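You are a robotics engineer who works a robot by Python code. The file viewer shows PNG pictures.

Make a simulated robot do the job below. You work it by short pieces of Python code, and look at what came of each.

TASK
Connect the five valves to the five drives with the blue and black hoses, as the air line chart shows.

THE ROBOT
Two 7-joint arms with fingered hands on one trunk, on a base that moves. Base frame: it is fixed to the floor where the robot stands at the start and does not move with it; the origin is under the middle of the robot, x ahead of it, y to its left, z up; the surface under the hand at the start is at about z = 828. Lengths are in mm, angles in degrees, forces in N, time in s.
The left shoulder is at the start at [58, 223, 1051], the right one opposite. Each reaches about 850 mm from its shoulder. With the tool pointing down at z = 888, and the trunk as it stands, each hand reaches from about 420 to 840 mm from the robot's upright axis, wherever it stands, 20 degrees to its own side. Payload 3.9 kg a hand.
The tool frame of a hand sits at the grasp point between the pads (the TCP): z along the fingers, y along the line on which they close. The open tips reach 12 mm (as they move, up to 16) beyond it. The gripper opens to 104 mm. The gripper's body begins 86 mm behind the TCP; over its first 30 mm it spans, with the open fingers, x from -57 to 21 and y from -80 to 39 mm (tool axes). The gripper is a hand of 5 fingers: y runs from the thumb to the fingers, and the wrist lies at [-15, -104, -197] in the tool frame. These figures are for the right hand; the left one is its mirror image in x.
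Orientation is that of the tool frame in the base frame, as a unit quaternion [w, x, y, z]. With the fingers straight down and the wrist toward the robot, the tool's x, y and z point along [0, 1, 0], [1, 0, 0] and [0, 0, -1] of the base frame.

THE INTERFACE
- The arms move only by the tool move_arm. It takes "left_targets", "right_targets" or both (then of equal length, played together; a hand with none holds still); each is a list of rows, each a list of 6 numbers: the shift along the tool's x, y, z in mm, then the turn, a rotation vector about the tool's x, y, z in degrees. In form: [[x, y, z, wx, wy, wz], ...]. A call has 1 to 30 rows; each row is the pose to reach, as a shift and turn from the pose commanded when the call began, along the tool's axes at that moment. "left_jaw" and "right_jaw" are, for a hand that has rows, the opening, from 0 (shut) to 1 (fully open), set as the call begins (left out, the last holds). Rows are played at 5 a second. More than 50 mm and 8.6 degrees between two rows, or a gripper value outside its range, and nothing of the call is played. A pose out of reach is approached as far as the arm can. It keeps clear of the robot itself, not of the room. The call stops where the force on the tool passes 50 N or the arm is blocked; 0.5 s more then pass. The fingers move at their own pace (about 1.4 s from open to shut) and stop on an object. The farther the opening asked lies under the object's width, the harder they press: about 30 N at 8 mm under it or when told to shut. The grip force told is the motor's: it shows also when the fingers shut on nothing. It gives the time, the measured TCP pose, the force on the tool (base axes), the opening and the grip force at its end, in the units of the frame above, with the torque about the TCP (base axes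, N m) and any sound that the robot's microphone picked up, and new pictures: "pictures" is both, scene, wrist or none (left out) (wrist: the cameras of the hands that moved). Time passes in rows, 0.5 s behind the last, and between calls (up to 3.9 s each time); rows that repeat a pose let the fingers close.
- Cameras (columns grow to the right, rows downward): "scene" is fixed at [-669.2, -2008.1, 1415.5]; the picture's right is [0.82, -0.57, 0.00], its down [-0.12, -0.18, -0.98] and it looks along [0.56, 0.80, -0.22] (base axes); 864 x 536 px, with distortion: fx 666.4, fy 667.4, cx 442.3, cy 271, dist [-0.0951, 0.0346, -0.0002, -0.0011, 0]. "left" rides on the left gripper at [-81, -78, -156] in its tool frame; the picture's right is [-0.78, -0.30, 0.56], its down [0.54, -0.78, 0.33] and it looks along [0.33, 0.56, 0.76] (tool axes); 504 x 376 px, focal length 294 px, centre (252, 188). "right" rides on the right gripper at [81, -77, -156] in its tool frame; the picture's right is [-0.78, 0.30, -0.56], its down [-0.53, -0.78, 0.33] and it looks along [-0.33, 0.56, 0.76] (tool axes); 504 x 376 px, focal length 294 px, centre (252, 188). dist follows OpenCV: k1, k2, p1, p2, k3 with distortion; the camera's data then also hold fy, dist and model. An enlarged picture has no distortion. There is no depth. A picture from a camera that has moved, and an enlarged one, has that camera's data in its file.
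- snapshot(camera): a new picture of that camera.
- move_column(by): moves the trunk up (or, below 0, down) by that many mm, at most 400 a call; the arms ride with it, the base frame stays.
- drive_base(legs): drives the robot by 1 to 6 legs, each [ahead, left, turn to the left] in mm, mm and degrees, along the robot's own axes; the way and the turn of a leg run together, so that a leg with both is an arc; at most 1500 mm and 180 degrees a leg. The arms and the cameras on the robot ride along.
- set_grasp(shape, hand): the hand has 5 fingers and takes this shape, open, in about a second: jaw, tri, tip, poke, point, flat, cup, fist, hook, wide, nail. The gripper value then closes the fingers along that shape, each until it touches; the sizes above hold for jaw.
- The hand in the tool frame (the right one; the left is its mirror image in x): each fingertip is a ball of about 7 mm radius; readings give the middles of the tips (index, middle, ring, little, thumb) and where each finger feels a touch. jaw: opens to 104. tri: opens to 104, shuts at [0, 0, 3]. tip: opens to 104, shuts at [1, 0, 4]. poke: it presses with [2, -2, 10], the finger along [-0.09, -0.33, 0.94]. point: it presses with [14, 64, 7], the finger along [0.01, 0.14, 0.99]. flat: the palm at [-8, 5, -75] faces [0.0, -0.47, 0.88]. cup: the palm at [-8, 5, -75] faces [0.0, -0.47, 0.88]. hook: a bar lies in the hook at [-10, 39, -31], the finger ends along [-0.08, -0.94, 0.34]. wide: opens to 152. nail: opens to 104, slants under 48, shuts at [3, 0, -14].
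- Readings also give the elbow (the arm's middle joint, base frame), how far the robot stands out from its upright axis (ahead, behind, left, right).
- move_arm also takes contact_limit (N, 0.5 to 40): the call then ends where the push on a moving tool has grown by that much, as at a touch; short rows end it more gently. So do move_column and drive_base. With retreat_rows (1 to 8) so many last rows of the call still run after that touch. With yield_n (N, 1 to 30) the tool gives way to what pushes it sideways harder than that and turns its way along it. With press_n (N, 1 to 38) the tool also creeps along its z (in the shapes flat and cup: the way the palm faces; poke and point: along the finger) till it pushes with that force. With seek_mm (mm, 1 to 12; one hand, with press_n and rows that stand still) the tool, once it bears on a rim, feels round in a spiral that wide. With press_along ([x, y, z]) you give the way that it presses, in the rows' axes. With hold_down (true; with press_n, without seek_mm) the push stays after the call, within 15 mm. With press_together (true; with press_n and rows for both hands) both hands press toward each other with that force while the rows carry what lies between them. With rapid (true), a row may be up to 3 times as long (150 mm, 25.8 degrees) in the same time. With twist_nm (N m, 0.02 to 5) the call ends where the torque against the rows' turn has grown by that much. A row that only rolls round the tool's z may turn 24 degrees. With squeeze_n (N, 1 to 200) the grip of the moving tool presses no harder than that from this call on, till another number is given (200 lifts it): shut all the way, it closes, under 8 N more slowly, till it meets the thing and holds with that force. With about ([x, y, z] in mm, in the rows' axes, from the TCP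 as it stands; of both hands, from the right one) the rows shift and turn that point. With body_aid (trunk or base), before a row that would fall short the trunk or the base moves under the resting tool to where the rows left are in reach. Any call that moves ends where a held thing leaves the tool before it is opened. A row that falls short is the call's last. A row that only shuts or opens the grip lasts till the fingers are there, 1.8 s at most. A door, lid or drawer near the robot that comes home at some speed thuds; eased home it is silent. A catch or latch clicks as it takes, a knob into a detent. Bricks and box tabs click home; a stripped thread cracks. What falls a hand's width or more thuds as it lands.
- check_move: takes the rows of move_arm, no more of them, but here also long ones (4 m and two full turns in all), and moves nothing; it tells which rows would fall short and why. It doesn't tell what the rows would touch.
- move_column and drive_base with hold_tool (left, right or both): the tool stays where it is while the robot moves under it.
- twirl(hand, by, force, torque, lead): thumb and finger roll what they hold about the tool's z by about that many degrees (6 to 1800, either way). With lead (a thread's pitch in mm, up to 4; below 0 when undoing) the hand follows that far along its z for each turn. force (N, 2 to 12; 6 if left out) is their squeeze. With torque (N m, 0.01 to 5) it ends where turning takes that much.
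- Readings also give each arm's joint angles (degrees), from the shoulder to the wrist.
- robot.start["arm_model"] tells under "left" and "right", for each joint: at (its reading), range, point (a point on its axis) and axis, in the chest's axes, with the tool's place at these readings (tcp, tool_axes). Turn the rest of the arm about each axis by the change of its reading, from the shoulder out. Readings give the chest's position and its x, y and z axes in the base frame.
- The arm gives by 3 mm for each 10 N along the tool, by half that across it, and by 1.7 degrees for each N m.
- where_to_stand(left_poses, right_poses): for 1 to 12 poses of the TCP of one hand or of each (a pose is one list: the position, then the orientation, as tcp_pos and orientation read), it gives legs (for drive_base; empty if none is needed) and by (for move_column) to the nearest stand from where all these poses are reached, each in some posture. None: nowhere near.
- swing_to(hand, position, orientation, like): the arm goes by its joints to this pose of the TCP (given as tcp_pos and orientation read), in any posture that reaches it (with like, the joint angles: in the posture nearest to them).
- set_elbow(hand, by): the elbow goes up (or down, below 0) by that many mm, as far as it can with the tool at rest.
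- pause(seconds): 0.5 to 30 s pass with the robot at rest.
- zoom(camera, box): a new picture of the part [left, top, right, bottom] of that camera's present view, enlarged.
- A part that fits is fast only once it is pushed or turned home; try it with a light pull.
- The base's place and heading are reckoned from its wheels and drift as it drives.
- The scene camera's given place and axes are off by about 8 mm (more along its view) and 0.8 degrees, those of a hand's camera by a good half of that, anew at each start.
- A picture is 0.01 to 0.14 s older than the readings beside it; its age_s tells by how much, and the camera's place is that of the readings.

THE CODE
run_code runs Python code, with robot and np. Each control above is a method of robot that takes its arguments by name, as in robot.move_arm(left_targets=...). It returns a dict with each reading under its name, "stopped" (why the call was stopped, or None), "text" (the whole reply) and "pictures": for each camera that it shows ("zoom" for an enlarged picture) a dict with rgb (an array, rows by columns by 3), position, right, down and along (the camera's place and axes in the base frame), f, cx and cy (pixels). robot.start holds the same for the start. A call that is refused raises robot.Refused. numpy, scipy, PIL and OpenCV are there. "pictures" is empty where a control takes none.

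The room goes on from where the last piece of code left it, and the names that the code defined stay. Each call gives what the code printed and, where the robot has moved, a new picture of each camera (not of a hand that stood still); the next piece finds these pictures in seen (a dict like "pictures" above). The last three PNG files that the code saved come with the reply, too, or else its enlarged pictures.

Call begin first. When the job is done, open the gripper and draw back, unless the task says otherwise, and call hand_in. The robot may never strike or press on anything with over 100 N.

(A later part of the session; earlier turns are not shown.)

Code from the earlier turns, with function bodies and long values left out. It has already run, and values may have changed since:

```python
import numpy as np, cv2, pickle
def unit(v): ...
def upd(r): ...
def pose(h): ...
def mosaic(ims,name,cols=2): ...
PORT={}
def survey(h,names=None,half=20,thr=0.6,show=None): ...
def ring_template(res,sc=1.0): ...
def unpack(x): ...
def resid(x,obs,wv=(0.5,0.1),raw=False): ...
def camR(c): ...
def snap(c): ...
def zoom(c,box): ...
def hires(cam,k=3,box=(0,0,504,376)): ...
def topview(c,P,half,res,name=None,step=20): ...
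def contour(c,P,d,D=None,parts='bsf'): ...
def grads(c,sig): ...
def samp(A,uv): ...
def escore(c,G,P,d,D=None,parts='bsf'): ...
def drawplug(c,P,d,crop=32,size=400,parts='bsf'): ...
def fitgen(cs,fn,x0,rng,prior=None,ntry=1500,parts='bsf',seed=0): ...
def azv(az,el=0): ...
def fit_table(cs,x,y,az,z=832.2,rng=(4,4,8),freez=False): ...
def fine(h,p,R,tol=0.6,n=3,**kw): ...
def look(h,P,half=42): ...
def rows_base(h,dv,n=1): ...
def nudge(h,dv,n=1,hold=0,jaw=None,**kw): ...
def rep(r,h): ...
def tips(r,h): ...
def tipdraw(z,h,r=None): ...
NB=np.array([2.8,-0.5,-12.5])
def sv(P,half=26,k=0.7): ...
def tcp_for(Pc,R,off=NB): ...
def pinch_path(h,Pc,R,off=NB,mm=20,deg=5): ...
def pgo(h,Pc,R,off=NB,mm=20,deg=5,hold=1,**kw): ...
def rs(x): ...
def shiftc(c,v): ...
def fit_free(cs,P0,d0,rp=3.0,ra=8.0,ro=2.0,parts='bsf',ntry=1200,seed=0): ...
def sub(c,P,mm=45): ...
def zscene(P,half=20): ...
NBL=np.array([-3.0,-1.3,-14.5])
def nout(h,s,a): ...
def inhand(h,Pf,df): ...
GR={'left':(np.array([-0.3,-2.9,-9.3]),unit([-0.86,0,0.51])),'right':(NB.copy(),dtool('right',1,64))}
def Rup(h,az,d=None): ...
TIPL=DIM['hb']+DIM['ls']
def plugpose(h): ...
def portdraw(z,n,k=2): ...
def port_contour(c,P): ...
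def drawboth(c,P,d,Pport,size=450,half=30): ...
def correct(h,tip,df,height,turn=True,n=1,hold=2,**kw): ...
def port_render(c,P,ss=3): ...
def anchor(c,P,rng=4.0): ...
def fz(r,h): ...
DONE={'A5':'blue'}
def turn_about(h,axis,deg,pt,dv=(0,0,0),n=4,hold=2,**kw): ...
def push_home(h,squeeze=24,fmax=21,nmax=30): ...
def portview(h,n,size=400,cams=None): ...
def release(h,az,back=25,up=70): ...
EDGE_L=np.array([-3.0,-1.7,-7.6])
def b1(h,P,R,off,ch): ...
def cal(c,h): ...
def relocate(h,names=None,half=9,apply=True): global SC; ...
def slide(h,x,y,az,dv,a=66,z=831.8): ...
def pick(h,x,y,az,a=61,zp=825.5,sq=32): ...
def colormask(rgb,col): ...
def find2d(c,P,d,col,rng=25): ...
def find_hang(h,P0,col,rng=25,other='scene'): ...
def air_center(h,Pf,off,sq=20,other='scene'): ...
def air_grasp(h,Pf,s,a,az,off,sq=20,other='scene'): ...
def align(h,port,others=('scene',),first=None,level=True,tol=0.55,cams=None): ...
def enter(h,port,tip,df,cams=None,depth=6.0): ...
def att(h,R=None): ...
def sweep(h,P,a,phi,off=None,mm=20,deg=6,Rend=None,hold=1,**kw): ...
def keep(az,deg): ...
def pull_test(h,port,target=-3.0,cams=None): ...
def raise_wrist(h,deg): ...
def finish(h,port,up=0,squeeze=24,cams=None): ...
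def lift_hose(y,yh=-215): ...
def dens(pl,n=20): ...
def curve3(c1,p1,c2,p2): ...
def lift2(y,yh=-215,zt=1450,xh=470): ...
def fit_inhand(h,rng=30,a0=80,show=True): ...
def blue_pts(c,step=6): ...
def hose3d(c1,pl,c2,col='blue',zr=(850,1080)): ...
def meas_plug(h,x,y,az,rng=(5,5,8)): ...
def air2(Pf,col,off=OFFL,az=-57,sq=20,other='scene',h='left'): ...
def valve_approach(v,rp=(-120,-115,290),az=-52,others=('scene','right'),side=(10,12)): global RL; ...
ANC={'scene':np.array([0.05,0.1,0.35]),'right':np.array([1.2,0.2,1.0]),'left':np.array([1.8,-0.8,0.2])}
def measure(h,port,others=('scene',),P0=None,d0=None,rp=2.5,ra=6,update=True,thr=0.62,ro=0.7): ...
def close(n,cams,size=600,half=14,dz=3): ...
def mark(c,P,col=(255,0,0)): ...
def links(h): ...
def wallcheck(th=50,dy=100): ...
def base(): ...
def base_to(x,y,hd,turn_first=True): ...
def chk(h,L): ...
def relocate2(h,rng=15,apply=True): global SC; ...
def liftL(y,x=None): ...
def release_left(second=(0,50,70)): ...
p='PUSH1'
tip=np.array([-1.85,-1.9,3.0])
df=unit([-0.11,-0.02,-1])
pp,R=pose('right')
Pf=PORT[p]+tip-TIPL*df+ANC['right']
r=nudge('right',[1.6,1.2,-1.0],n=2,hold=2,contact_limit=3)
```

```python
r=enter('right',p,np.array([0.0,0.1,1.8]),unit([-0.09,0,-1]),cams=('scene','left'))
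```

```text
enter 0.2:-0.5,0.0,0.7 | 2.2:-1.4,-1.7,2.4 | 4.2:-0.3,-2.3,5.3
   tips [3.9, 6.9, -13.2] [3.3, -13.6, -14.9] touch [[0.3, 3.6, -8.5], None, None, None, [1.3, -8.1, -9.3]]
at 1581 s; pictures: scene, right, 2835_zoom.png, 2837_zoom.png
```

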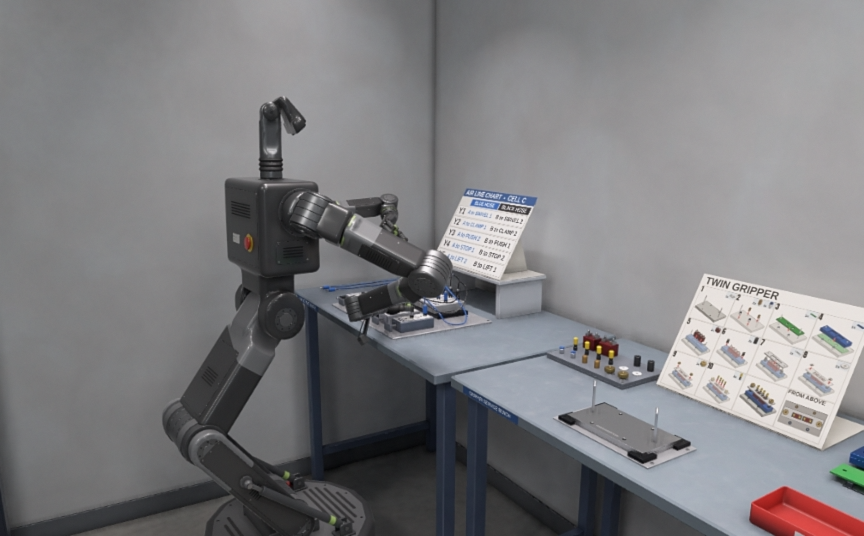

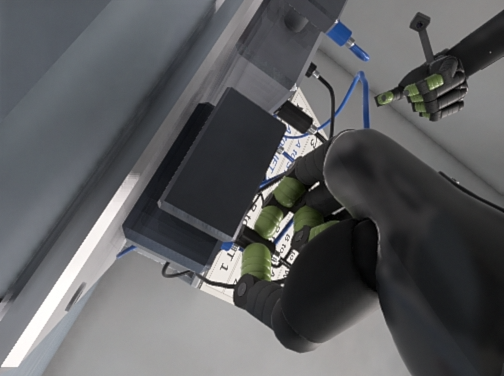

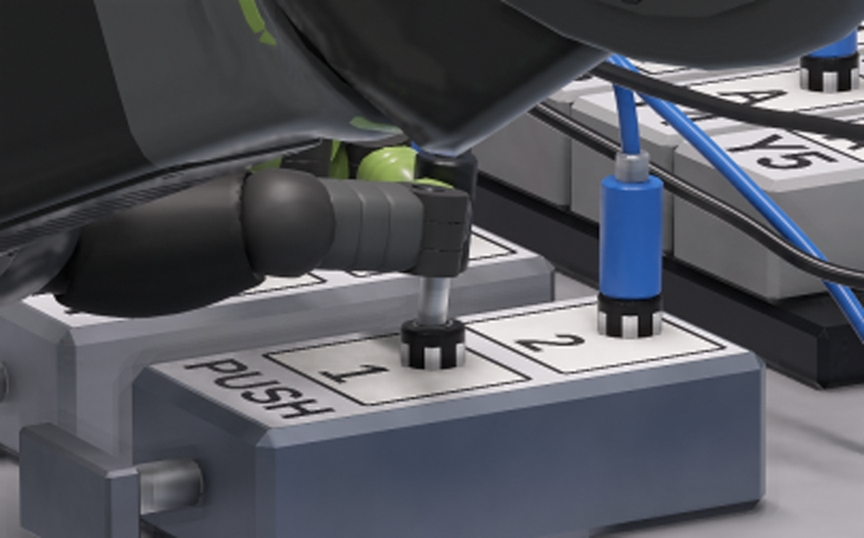

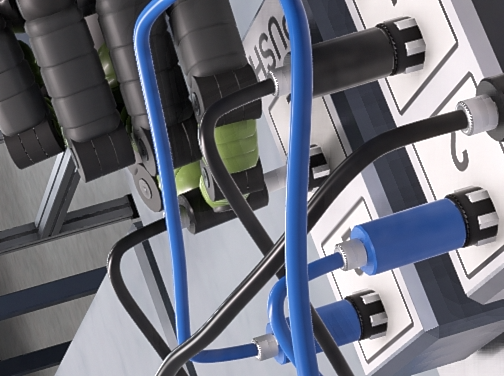

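```python
r=robot.pause(seconds=0.6); rep(r,'right')
mosaic(close(p,('scene','left'),size=700,half=22,dz=12),'a.png',cols=2)
import dis
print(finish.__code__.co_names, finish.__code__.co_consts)
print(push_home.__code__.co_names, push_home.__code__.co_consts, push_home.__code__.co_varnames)
```

```text
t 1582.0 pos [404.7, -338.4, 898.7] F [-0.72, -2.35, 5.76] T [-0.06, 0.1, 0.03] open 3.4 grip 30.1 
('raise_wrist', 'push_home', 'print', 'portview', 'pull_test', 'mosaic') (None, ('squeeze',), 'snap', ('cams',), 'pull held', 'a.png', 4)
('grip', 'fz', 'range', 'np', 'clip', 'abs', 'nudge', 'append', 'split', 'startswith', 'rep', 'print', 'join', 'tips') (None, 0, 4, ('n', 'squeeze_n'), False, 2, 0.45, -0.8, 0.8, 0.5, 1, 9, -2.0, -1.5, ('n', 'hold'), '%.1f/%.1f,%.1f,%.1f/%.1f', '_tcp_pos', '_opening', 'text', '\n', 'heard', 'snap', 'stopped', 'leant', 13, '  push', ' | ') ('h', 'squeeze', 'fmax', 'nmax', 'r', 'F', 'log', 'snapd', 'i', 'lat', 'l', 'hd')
at 1582 s; pictures: scene, a.png
```

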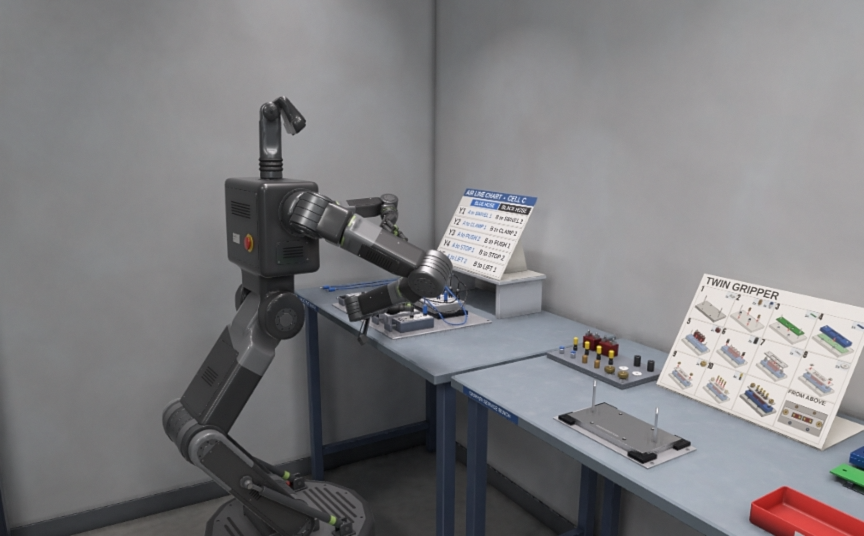

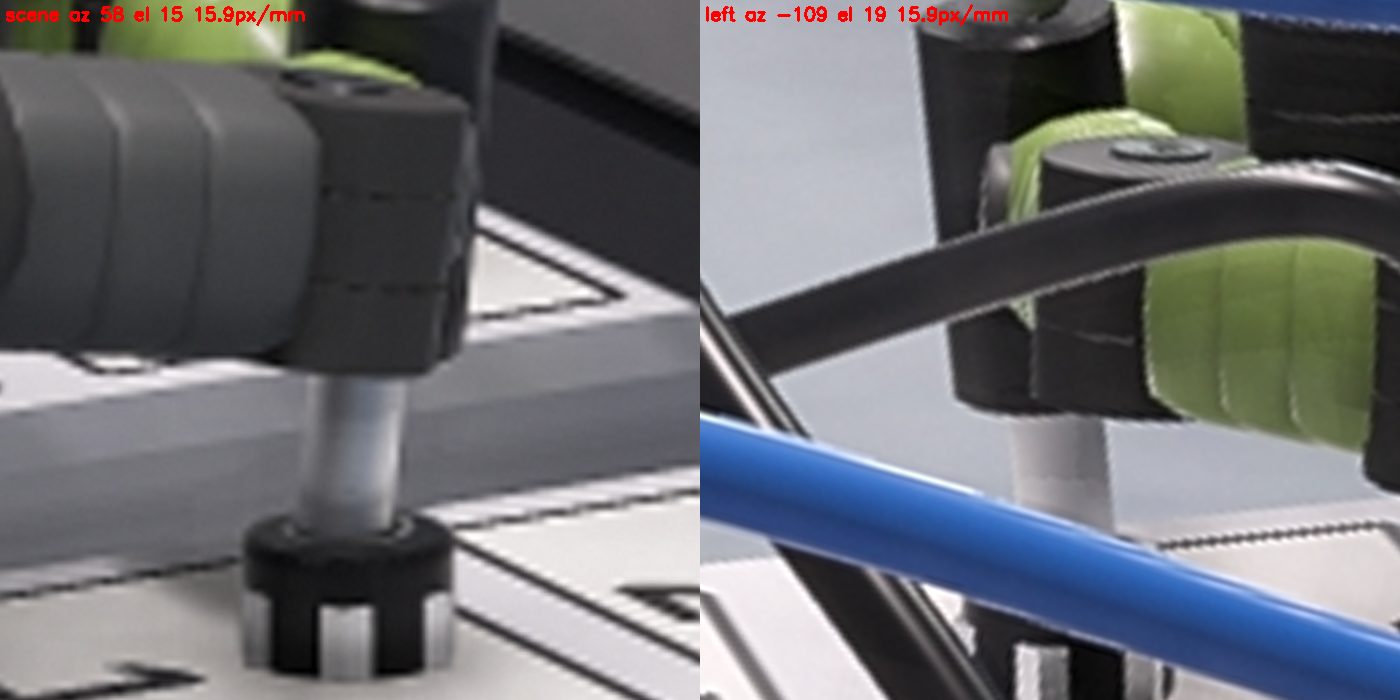

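```python
r=nudge('right',[-0.9,-0.9,0.2],n=2,hold=2); rep(r,'right'); print(r['right_touch'])
r=nudge('right',[-0.3,-0.4,-1.0],n=2,hold=2); rep(r,'right'); print(r['right_touch'])
mosaic(close(p,('scene','left'),size=700,half=22,dz=12),'a.png',cols=2)
```

```text
t 1582.9 pos [405.0, -339.6, 897.7] F [-1.37, -1.63, 4.15] T [-0.04, 0.11, 0.02] open 3.1 grip 30.0 
[[0.0, 3.2, -9.1], None, None, None, [2.5, -8.0, -8.4]]
t 1583.8 pos [404.7, -339.9, 897.6] F [-0.49, -2.05, 5.34] T [-0.02, 0.09, 0.04] open 3.1 grip 29.8 
[[-0.5, 3.9, -8.8], None, None, None, [1.7, -8.2, -9.1]]
at 1584 s; pictures: scene, a.png
```

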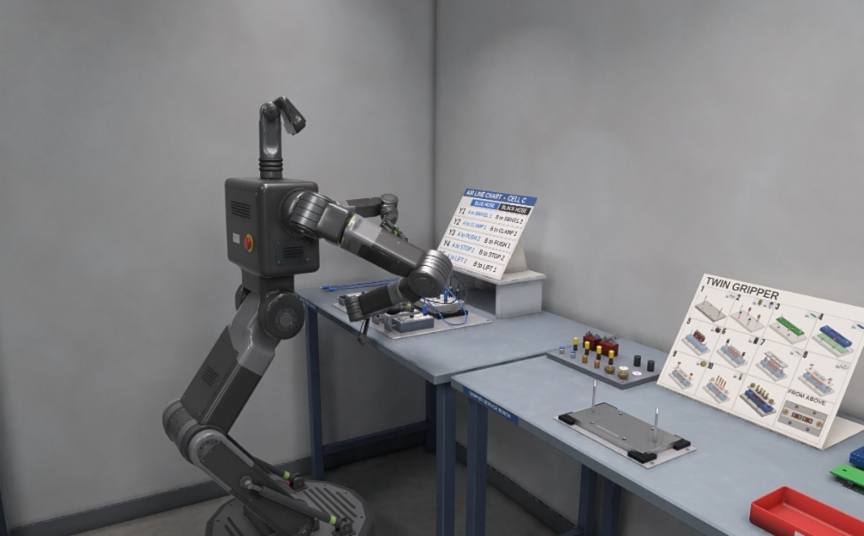

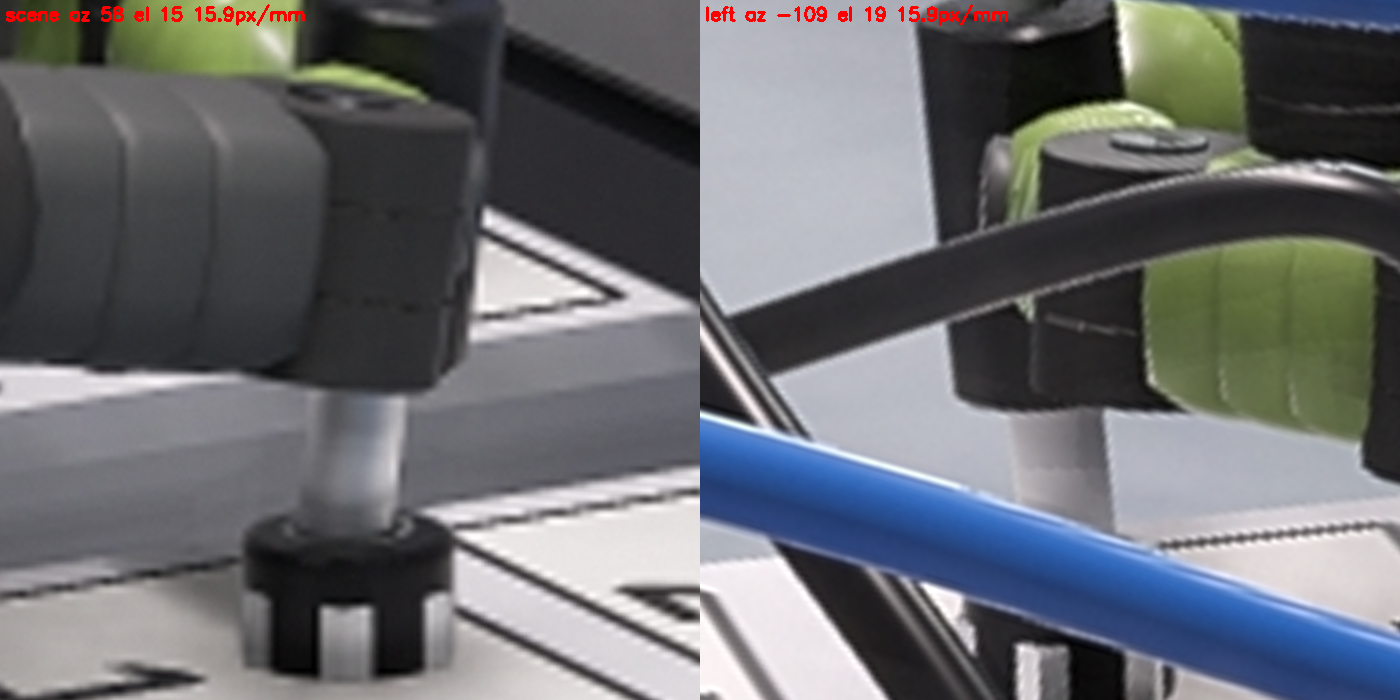

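```python
pp,R=pose('right'); print(R, np.degrees(np.arccos(-R[2,2])))
df=unit([-0.086,0.05,-1]); tip=np.array([0,0,-2.1]); Pf=PORT[p]+tip-TIPL*df+ANC['right']; GR['right']=(R.T@(Pf-pp),R.T@df); print(GR['right'])
r=correct('right',np.array([0.3,0.8,-2.1]),unit([-0.05,0.035,-1]),-1.8,turn=True,n=3); rep(r,'right'); print(r['right_touch'])
print(snap('right')['position'])
mosaic(close(p,('scene','left'),size=700,half=22,dz=12),'a.png',cols=2)
```

```text
[[-0.1   0.31  0.95]
 [ 0.03  0.95 -0.31]
 [-0.99  0.   -0.11]] 83.919911913025
(array([ 4.14, -3.16, -9.37]), array([1.  , 0.02, 0.01]))
t 1585.3 pos [401.4, -339.1, 896.8] F [-0.72, -0.99, 0.61] T [-0.03, 0.02, 0.0] open 4.0 grip 13.2 
[[1.4, 2.9, -9.8], None, None, None, [2.2, -8.2, -9.7]]
[ 230.71 -365.61  825.49]
at 1585 s; pictures: scene, right, a.png
```

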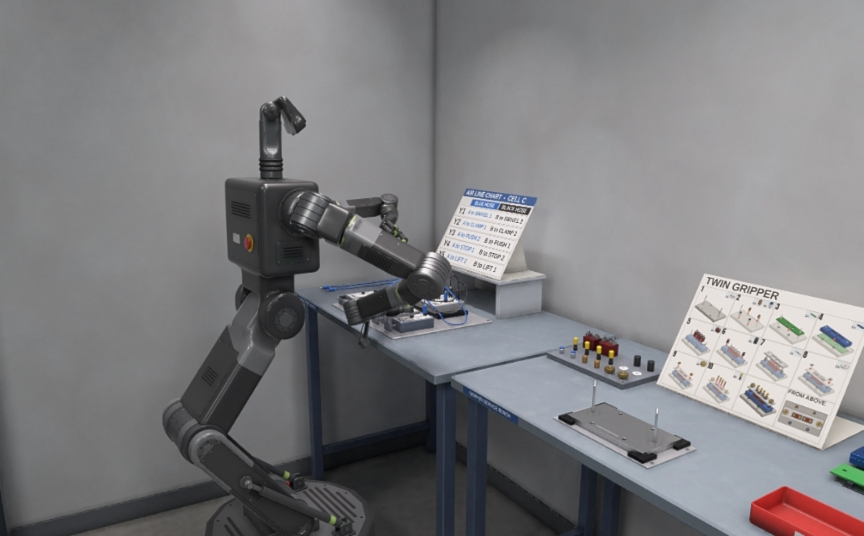

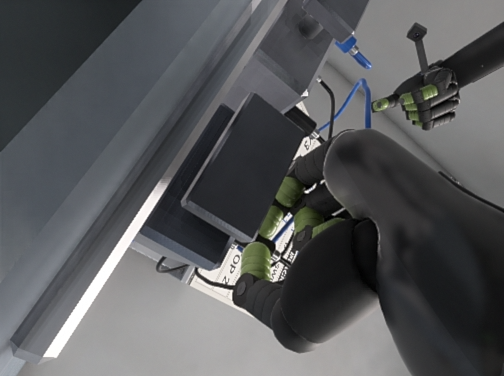

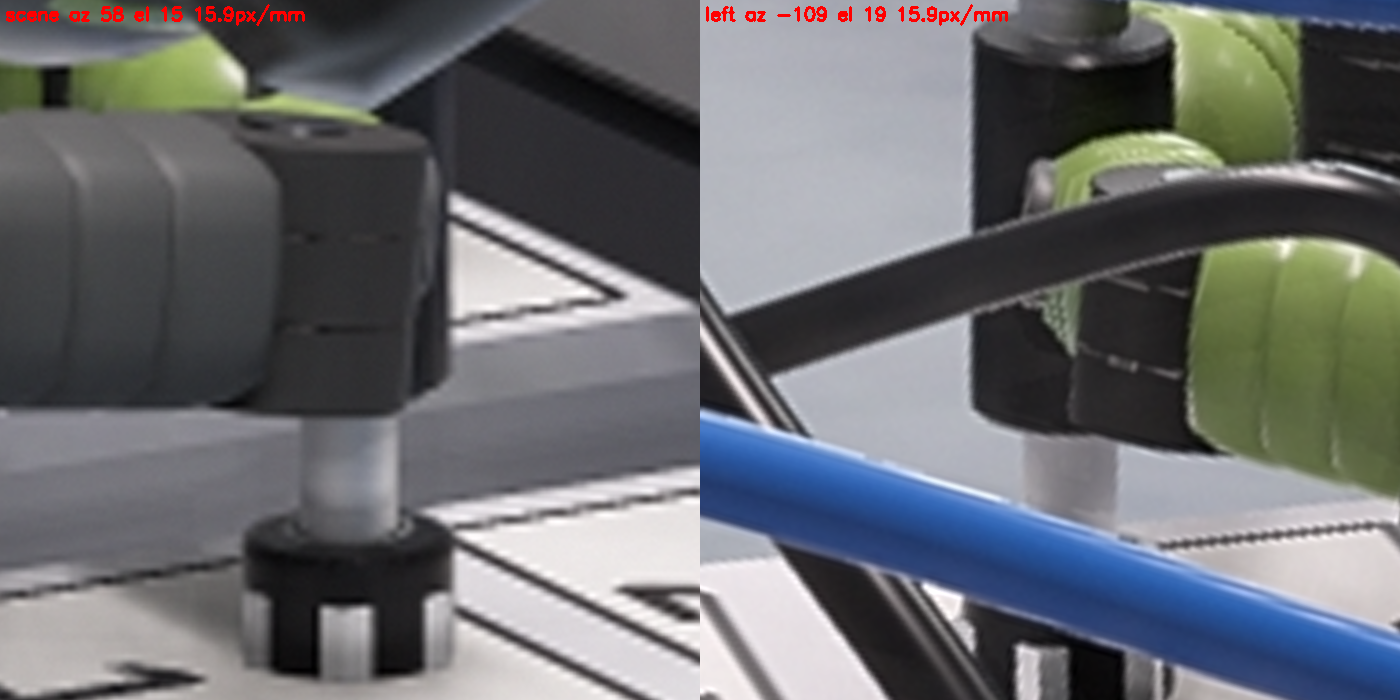

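```python
r=nudge('right',[0,-0.4,-2.5],n=3,hold=2,contact_limit=5); rep(r,'right')
r=nudge('right',[0,-0.2,-2.0],n=3,hold=2,contact_limit=5); rep(r,'right'); print(r['right_touch'])
mosaic(close(p,('scene','left'),size=700,half=22,dz=12),'a.png',cols=2)
```

```text
t 1586.6 pos [402.6, -338.7, 895.0] F [-0.94, 0.71, 3.22] T [0.02, 0.07, -0.02] open 3.7 grip 29.8 
t 1587.9 pos [402.5, -339.4, 892.8] F [-1.64, 0.78, 4.23] T [0.01, 0.04, 0.0] open 3.3 grip 30.2 
[[0.6, 2.9, -8.1], None, None, None, [1.5, -8.0, -8.5]]
at 1588 s; pictures: scene, right, a.png
```

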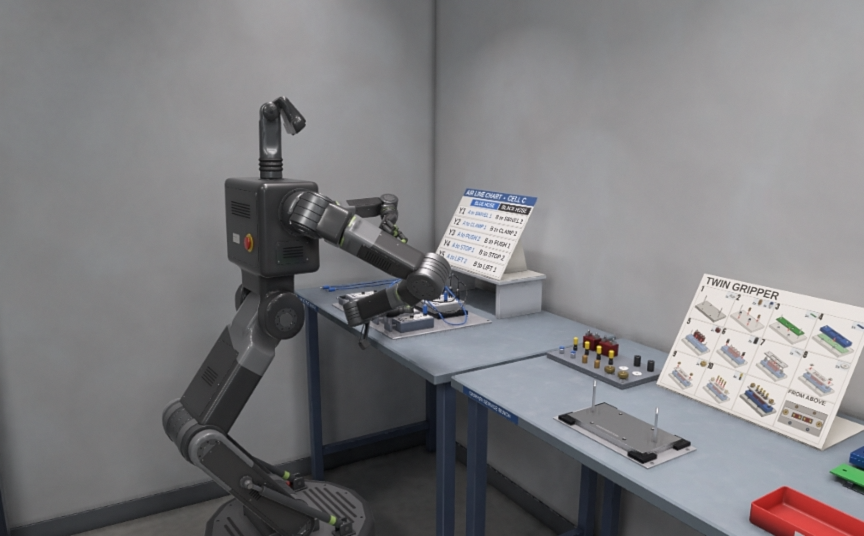

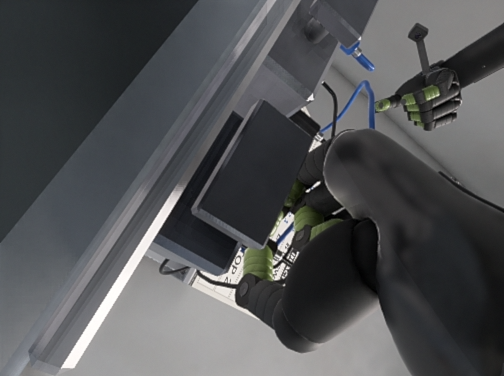

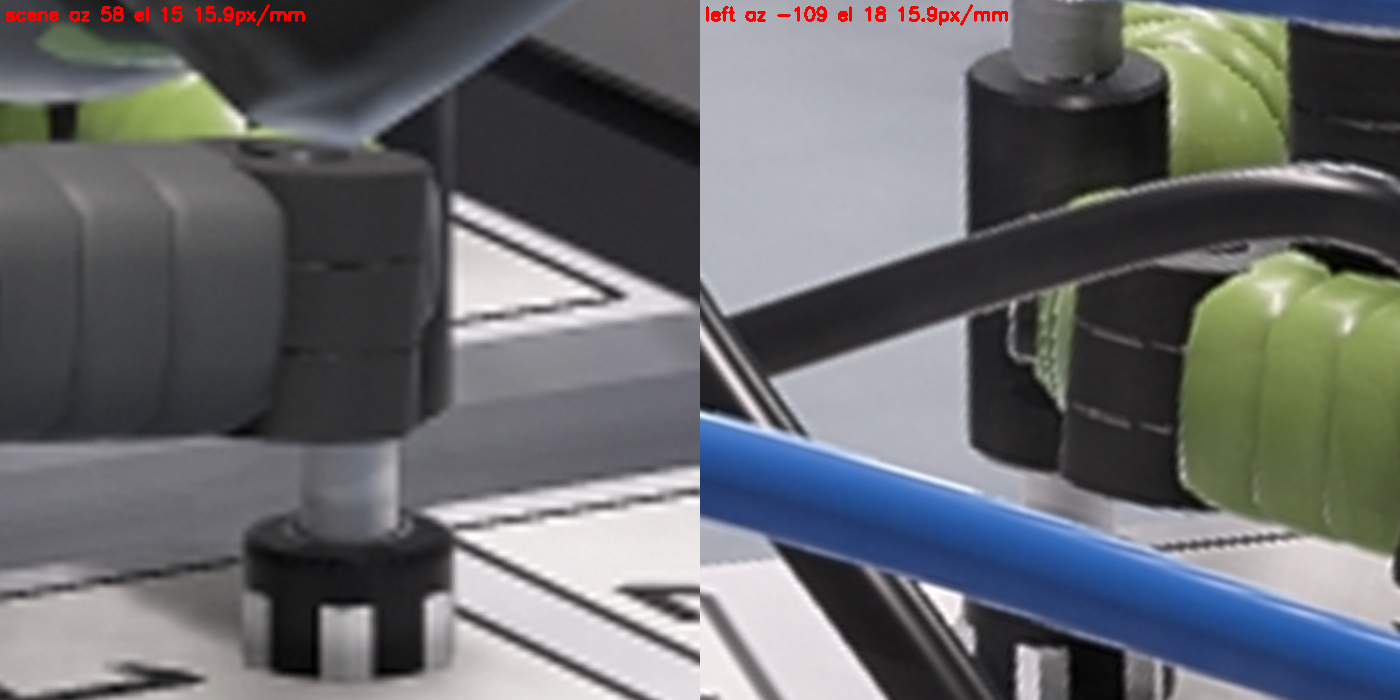

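```python
r=finish('right',p,up=0,cams=('scene','left'))
```

```text
push 891.4/-1.2,0.9,4.9/3.2 | 891.6/-0.2,0.5,6.5/3.4 | 889.7/0.3,-0.1,8.2/3.2 | 887.8/-0.1,1.2,11.2/3.2 | 889.1/0.2,0.4,12.6/3.1 | 887.0/0.2,-0.4,13.7/2.8 | 884.4/-1.0,-0.3,13.4/3.3 | 883.5/-0.5,-0.5,11.1/3.3 | heard: snap | 883.3/-0.3,-1.4,14.7/3.3
   tips [4.7, 6.6, -14.5] [2.0, -11.6, -15.0] touch [[2.1, 3.7, -9.4], None, None, None, [0.3, -8.2, -11.4]]
snap True
  pull ['5.3@0.6', '-1.9@0.7', '-4.8@1.1']
pull held True
at 1599 s; pictures: scene, right, a.png
```

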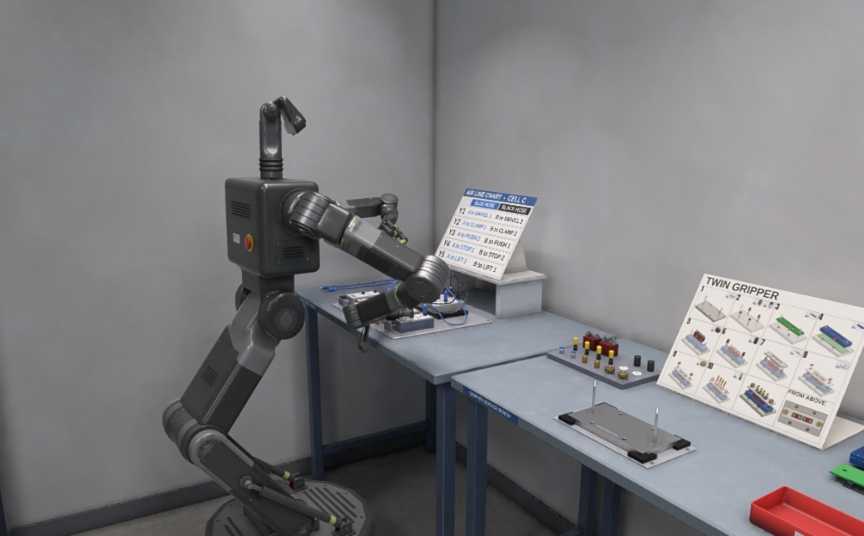

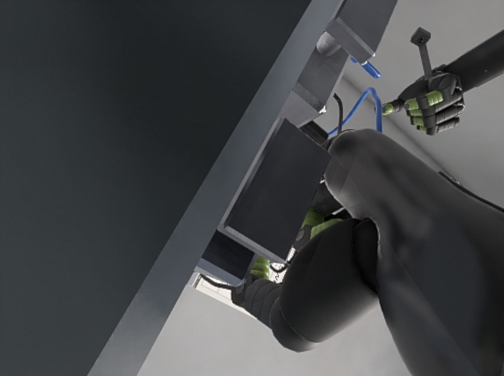

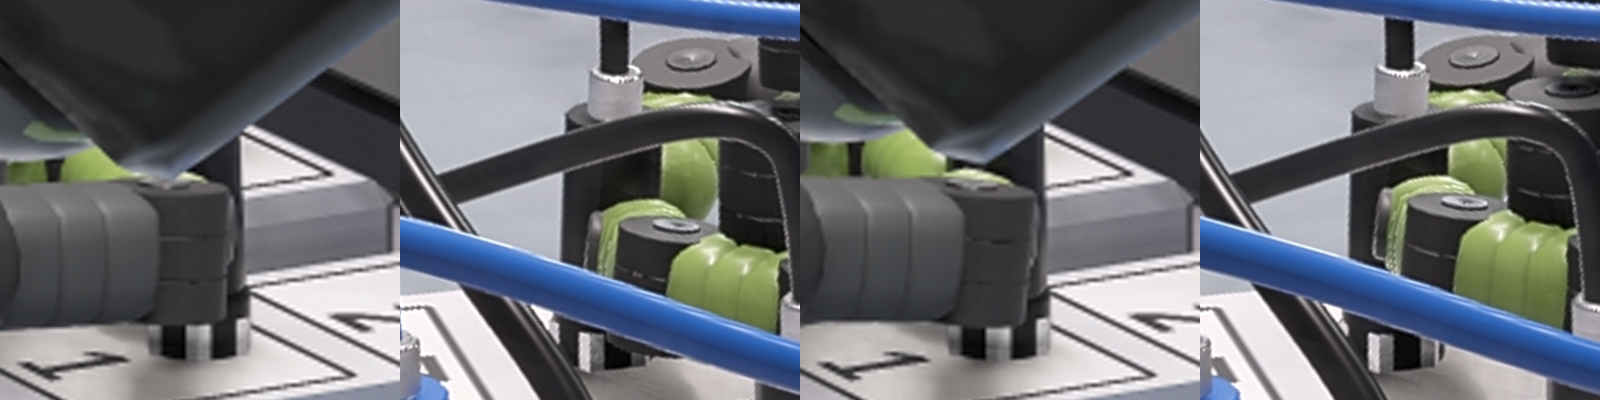

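```python
DONE['PUSH1']='black'
release('right',-18)
r=sweep('right',[380,-390,1030],50,5,off=NB,contact_limit=6); rep(r,'right')
mosaic([zscene([480,-250,880],75)['rgb'], snap('left')['rgb'], snap('right')['rgb']],'a.png',cols=2)
```

```text
t 1602.4 pos [377.5, -331.0, 893.9] F [0.2, 0.4, 0.6] T [-0.03, -0.01, 0.02] open 22.3 grip 0.0 
None
t 1604.0 pos [358.4, -324.0, 962.3] F [-0.3, -0.1, 0.0] T [-0.01, 0.03, -0.02] open 22.3 grip 0.0 
None
right hand would fall short: row 3, 4, 5, 6, 7, 8 (row 3: joint 4 at its end (1 is at the shoulder); short by 13.0 mm and 6.0 degrees; another posture of the arm reaches the last pose; with body_aid the robot looks for a place from which the rows are in reach)
Traceback (most recent call last):
  File "code216", line 3, in <module>
    r=sweep('right',[380,-390,1030],50,5,off=NB,contact_limit=6); rep(r,'right')
Halt: unreachable
at 1604 s; pictures: scene, right
```

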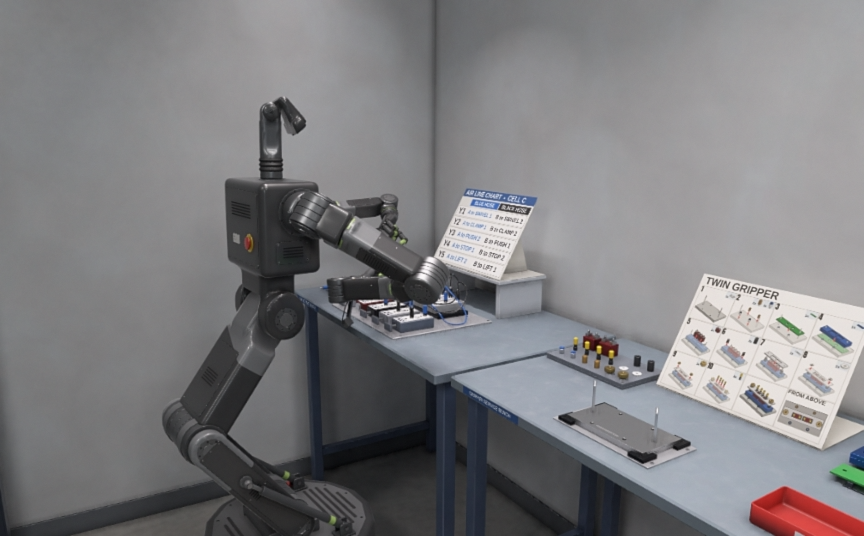

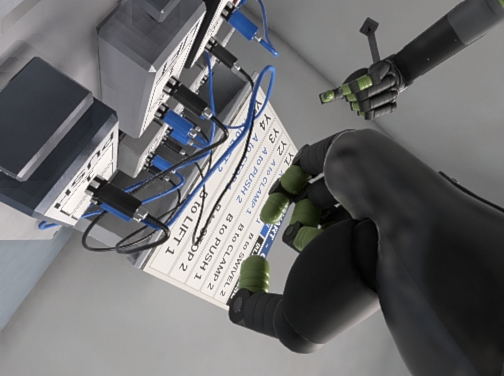

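```python
for tgt,a,ph in [([385,-400,1005],75,-5),([450,-440,1070],50,10)]:
    r=sweep('right',tgt,a,ph,off=NB,contact_limit=6)
mosaic([zscene([480,-250,880],75)['rgb'], snap('left')['rgb'], snap('right')['rgb']],'a.png',cols=2)
```

```text
right hand would fall short: row 4, 5 (row 4: joint 4 at its end (1 is at the shoulder); short by 20.0 mm and 4.0 degrees; the last pose is in reach with the trunk moved by 50.0 mm; with body_aid the robot looks for a place from which the rows are in reach)
Traceback (most recent call last):
  File "code217", line 2, in <module>
    r=sweep('right',tgt,a,ph,off=NB,contact_limit=6)
Halt: unreachable
at 1604 s; pictures: scene
```

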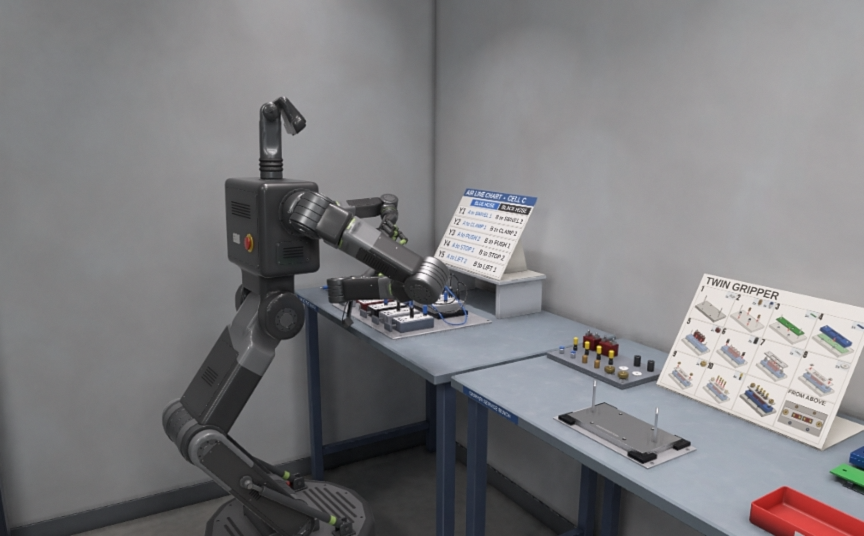

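```python
print(NB)
for tgt,a,ph in [([395,-328,992],85,-15),([470,-350,1015],75,-5),([510,-420,1080],45,10)]:
    r=sweep('right',tgt,a,ph,off=NB,contact_limit=6)
    if r['stopped']: break
mosaic([zscene([480,-250,880],75)['rgb'], snap('left')['rgb'], snap('right')['rgb']],'a.png',cols=2)
```

```text
[  2.8  -0.5 -12.5]
t 1606.8 pos [408.7, -332.1, 995.3] F [0.9, -0.2, -0.2] T [0.01, -0.03, 0.0] open 22.3 grip 0.0 
   J [66.9, 43.8, -115.8, 138.4, -41.6, -82.9, 15.0] elbow [255.0, -665.2, 1105.7]
t 1610.3 pos [482.7, -349.3, 1015.0] F [-0.8, 0.2, 0.4] T [-0.01, 0.0, -0.03] open 22.3 grip 0.1 
   J [82.5, 56.3, -112.3, 131.5, -24.8, -47.6, 23.0] elbow [224.6, -719.5, 1183.1]
t 1616.4 pos [520.0, -418.7, 1074.1] F [-0.1, -0.3, 0.5] T [-0.01, -0.03, -0.01] open 22.3 grip 0.0 
   J [68.6, 63.3, -60.4, 110.2, 96.9, -47.9, -74.2] elbow [187.1, -739.5, 1166.0]
at 1616 s; pictures: scene, right, a.png
```

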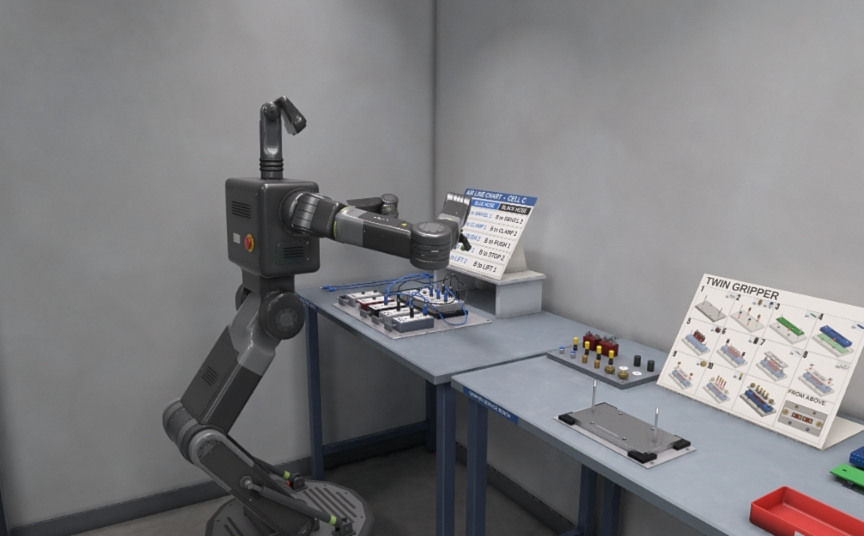

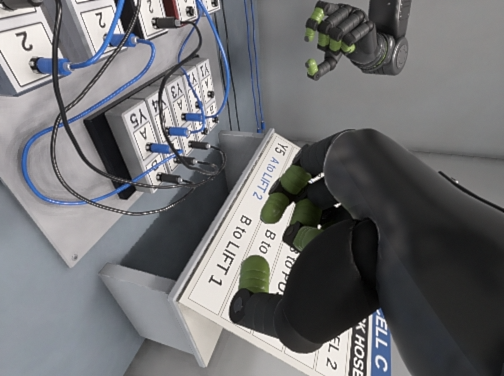

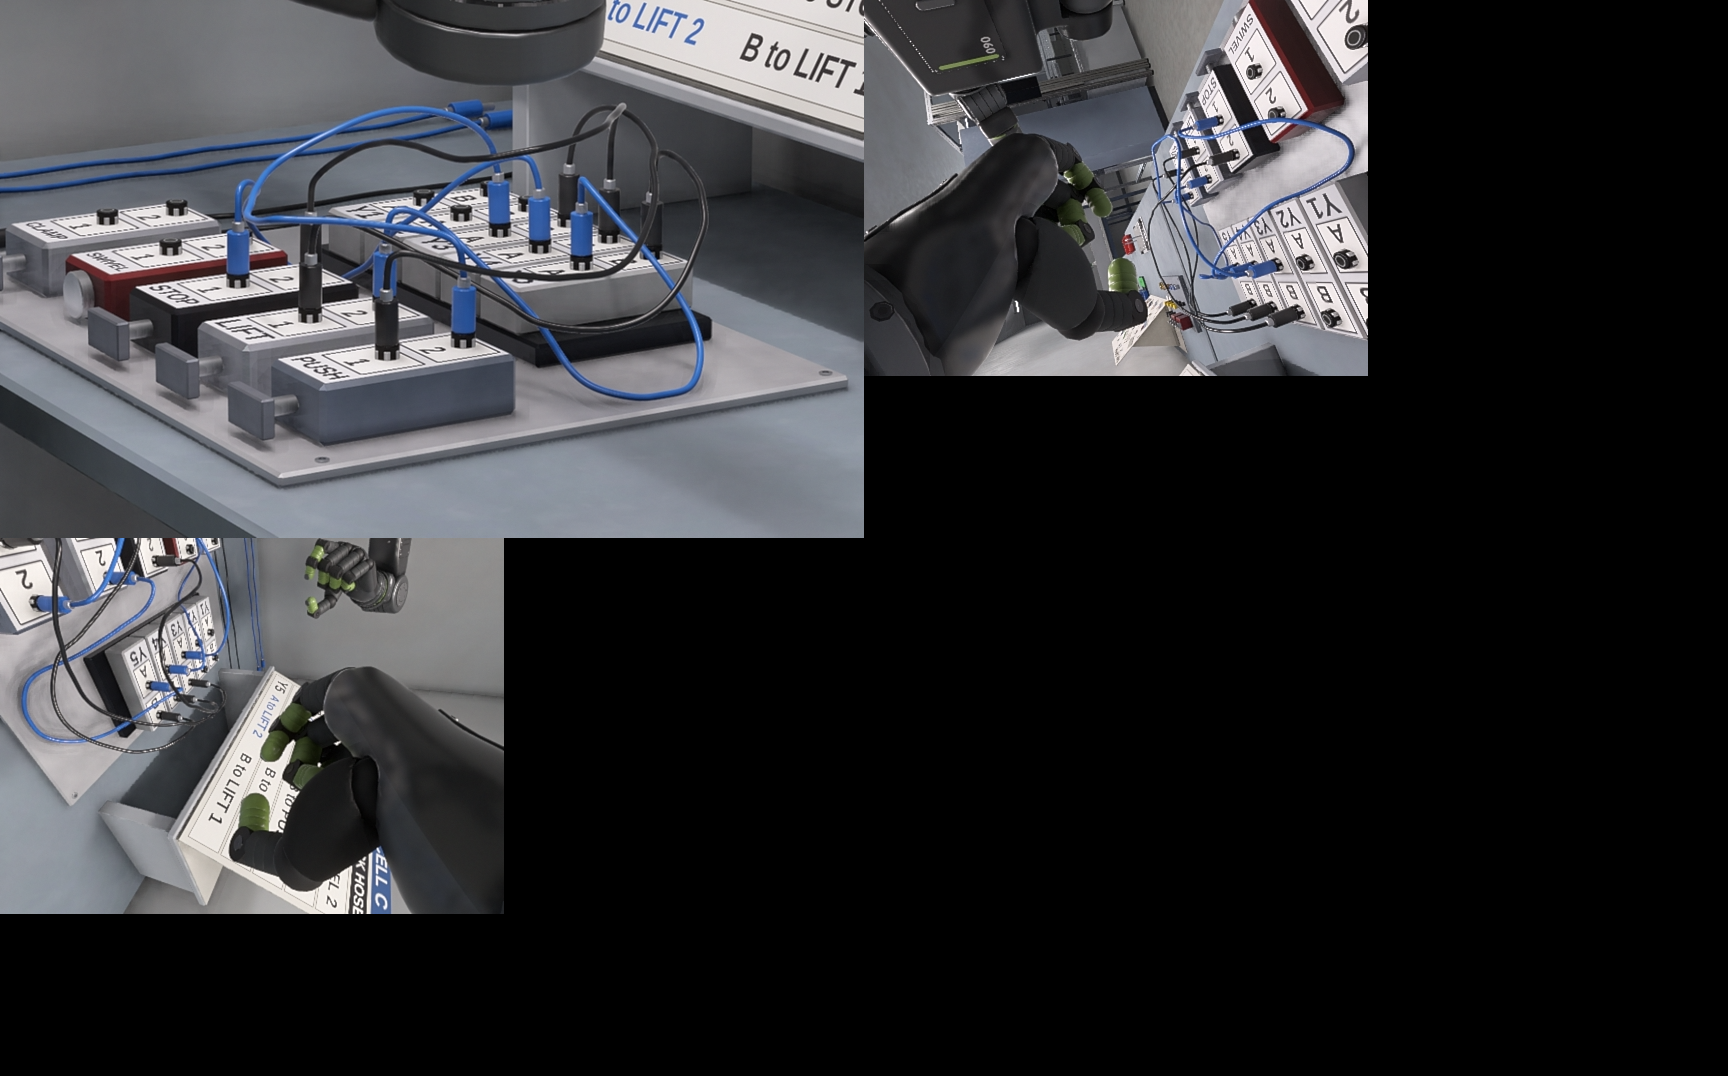

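```python
sweep('left',[520,-10,1070],10,30,off=NBL)
sweep('left',[410,-90,1130],-20,118,off=EDGE_L,jaw=0.3)
sweep('right',[450,-420,1120],10,0,off=NB)
wallcheck(50,60)
```

```text
t 1620.8 pos [525.3, -8.5, 1057.6] F [0.1, 0.5, -0.5] T [-0.01, -0.01, 0.03] open 30.2 grip 0.1 
   J [91.0, 54.4, -83.7, 94.9, 96.4, -58.7, -25.9] elbow [208.4, 245.2, 1221.3]
t 1624.6 pos [412.4, -88.0, 1121.1] F [-0.2, 0.8, 0.7] T [0.0, -0.04, 0.0] open 30.2 grip 0.0 
   J [105.1, 50.4, -85.9, 133.6, 65.3, -90.6, 115.5] elbow [219.9, 231.0, 1269.5]
t 1626.3 pos [455.4, -418.7, 1106.2] F [-0.4, 0.1, 0.3] T [0.01, 0.0, 0.03] open 22.3 grip 0.1 
   J [83.1, 56.5, -63.2, 102.9, 108.7, -77.0, -45.0] elbow [227.3, -719.2, 1198.7]
left rel [[7.0, 225.0, 1214.0], [216.0, 471.0, 1270.0], [275.0, 176.0, 1301.0], [410.0, 149.0, 1121.0], [351.0, 93.0, 1295.0]]
   max y turning [-13. 281.  86. 172.  90.] end [[-165.0, -28.0, 1214.0], [-219.0, 291.0, 1270.0], [46.0, 146.0, 1301.0], [153.0, 232.0, 1121.0], [158.0, 150.0, 1295.0]]
right rel [[20.0, -221.0, 1215.0], [223.0, -478.0, 1198.0], [430.0, -284.0, 1305.0], [452.0, -181.0, 1106.0], [345.0, -259.0, 1245.0]]
   max y turning [-364. -374.  -91.   -8. -140.] end [[186.0, -304.0, 1215.0], [513.0, -314.0, 1198.0], [498.0, -31.0, 1305.0], [432.0, 52.0, 1106.0], [424.0, -80.0, 1245.0]]
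at 1626 s; pictures: scene, right, left
```

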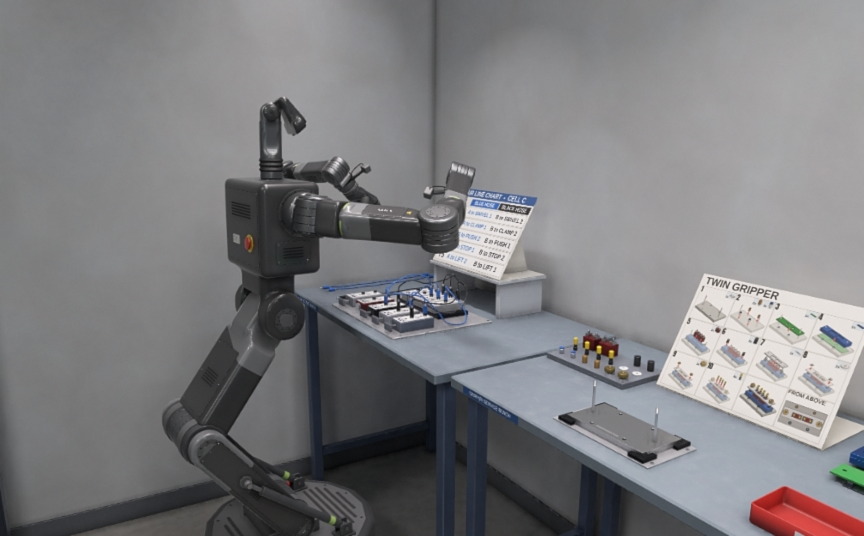

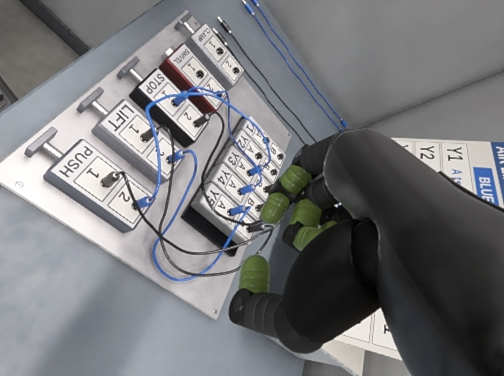

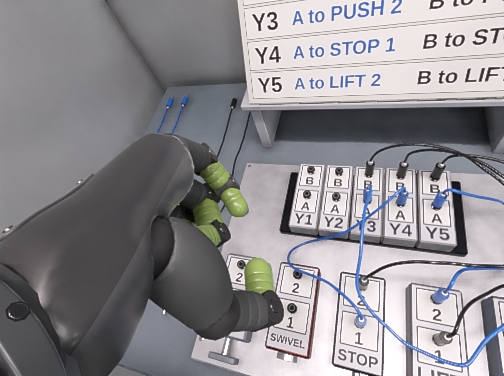

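```python
base_to(0,-177,50)
sweep('right',[420,150,1020],-15,10,off=NB)
sweep('right',[448,137,915],-29,-3,off=NB)
t2,im2=meas_plug('right',403,137,177,rng=(8,8,10))
t1,im1=meas_plug('right',410,95,177,rng=(8,8,10))
mosaic([im2,im1,snap('right')['rgb']],'a.png',cols=3)
```

```text
base [5.8, -176.7, 48.4] None L elbow [-190.6, 301.3, 1270.7] chest [-14.0, -195.6, 1214.8] []
t 1632.4 pos [416.2, 149.0, 1005.8] F [-0.1, -0.1, -0.1] T [-0.02, 0.02, -0.02] open 22.3 grip 0.1 
   J [77.3, 38.6, -72.6, 85.1, 97.1, -62.5, -5.6] elbow [492.7, -244.9, 1157.6]
t 1634.2 pos [447.6, 136.9, 902.8] F [0.5, 0.9, -0.6] T [0.02, -0.01, 0.0] open 22.3 grip 0.1 
   J [63.2, 39.7, -70.1, 74.3, 104.5, -53.1, -10.3] elbow [482.7, -264.6, 1096.6]
  plug [401.63 137.55 176.72] 0.44
  plug [408.36  94.8  175.9 ] 0.45
at 1634 s; pictures: scene, right, left, a.png
```

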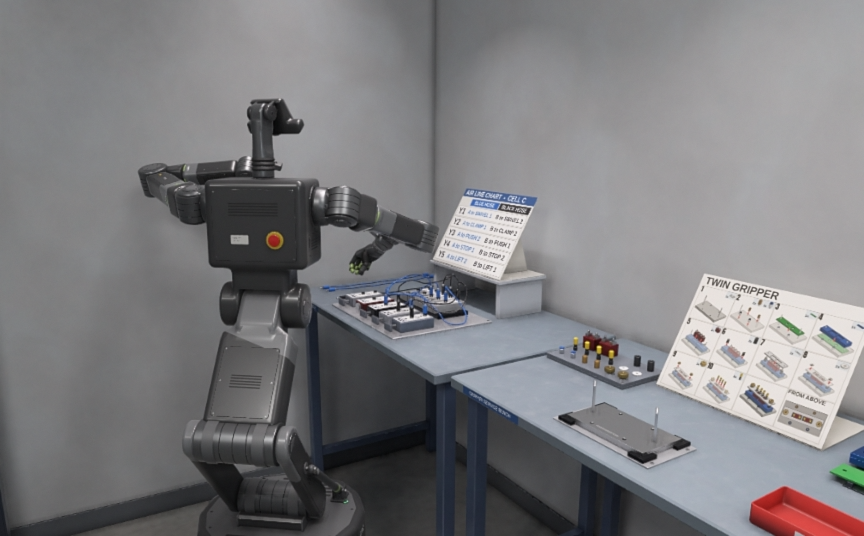

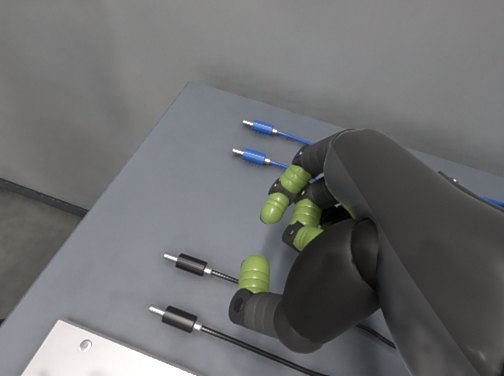

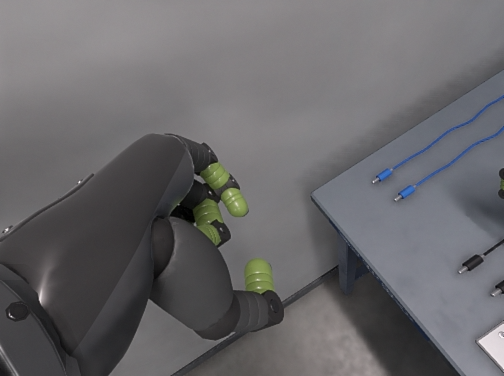

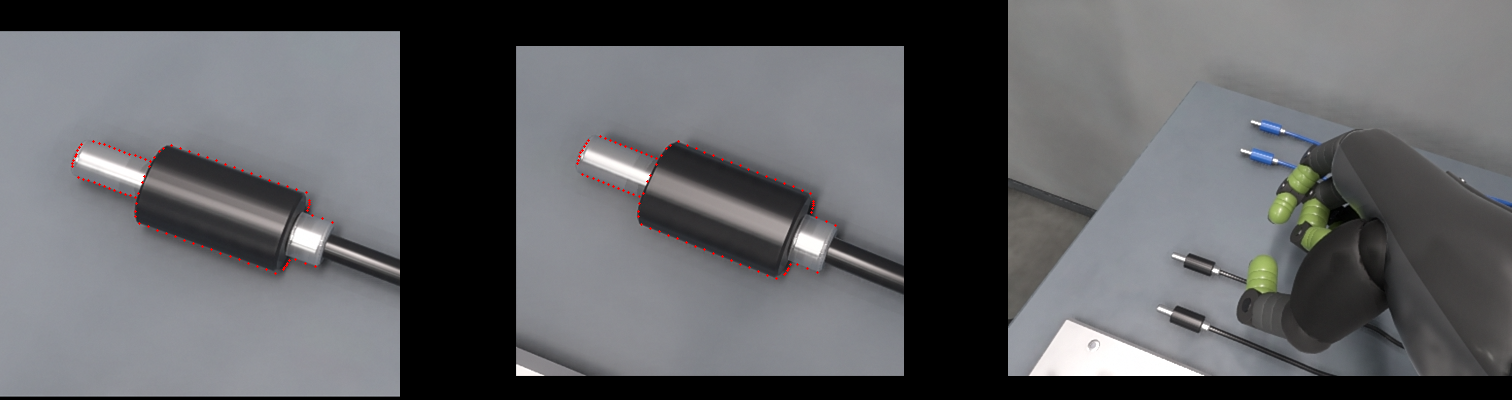

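```python
upd(robot.set_grasp(shape='tip',hand='right'))
slide('right',t2[0],t2[1],t2[2],[0,28,0])
sweep('right',[448,165,915],-29,-3,off=NB)
t2,im2=meas_plug('right',402,165,175,rng=(8,12,12))
mosaic([im2,snap('right')['rgb']],'a.png',cols=3)
```

```text
t 1636.5 pos [403.2, 139.9, 863.3] F [0.01, 0.22, -0.09] T [0.01, -0.03, -0.01] open 26.8 grip 0.0 
   J [60.8, 39.5, -75.4, 83.5, 91.4, -44.2, 0.9] elbow [475.3, -268.5, 1088.4]
t 1638.8 pos [403.5, 138.1, 836.1] F [-0.5, -0.7, -0.3] T [0.03, -0.01, 0.02] open 23.5 grip 0.0 
t 1641.4 pos [402.6, 170.9, 834.8] F [0.2, -0.8, 0.3] T [0.0, 0.02, 0.01] open 23.5 grip 0.0 
t 1644.0 pos [444.7, 167.6, 902.9] F [-0.1, 0.7, -0.5] T [0.0, 0.04, 0.02] open 23.5 grip 0.0 
   J [64.5, 34.4, -69.7, 68.9, 102.7, -53.6, -9.9] elbow [476.6, -235.8, 1099.4]
  plug [404.73 163.53 165.18] 0.46
at 1644 s; pictures: scene, right, a.png
```

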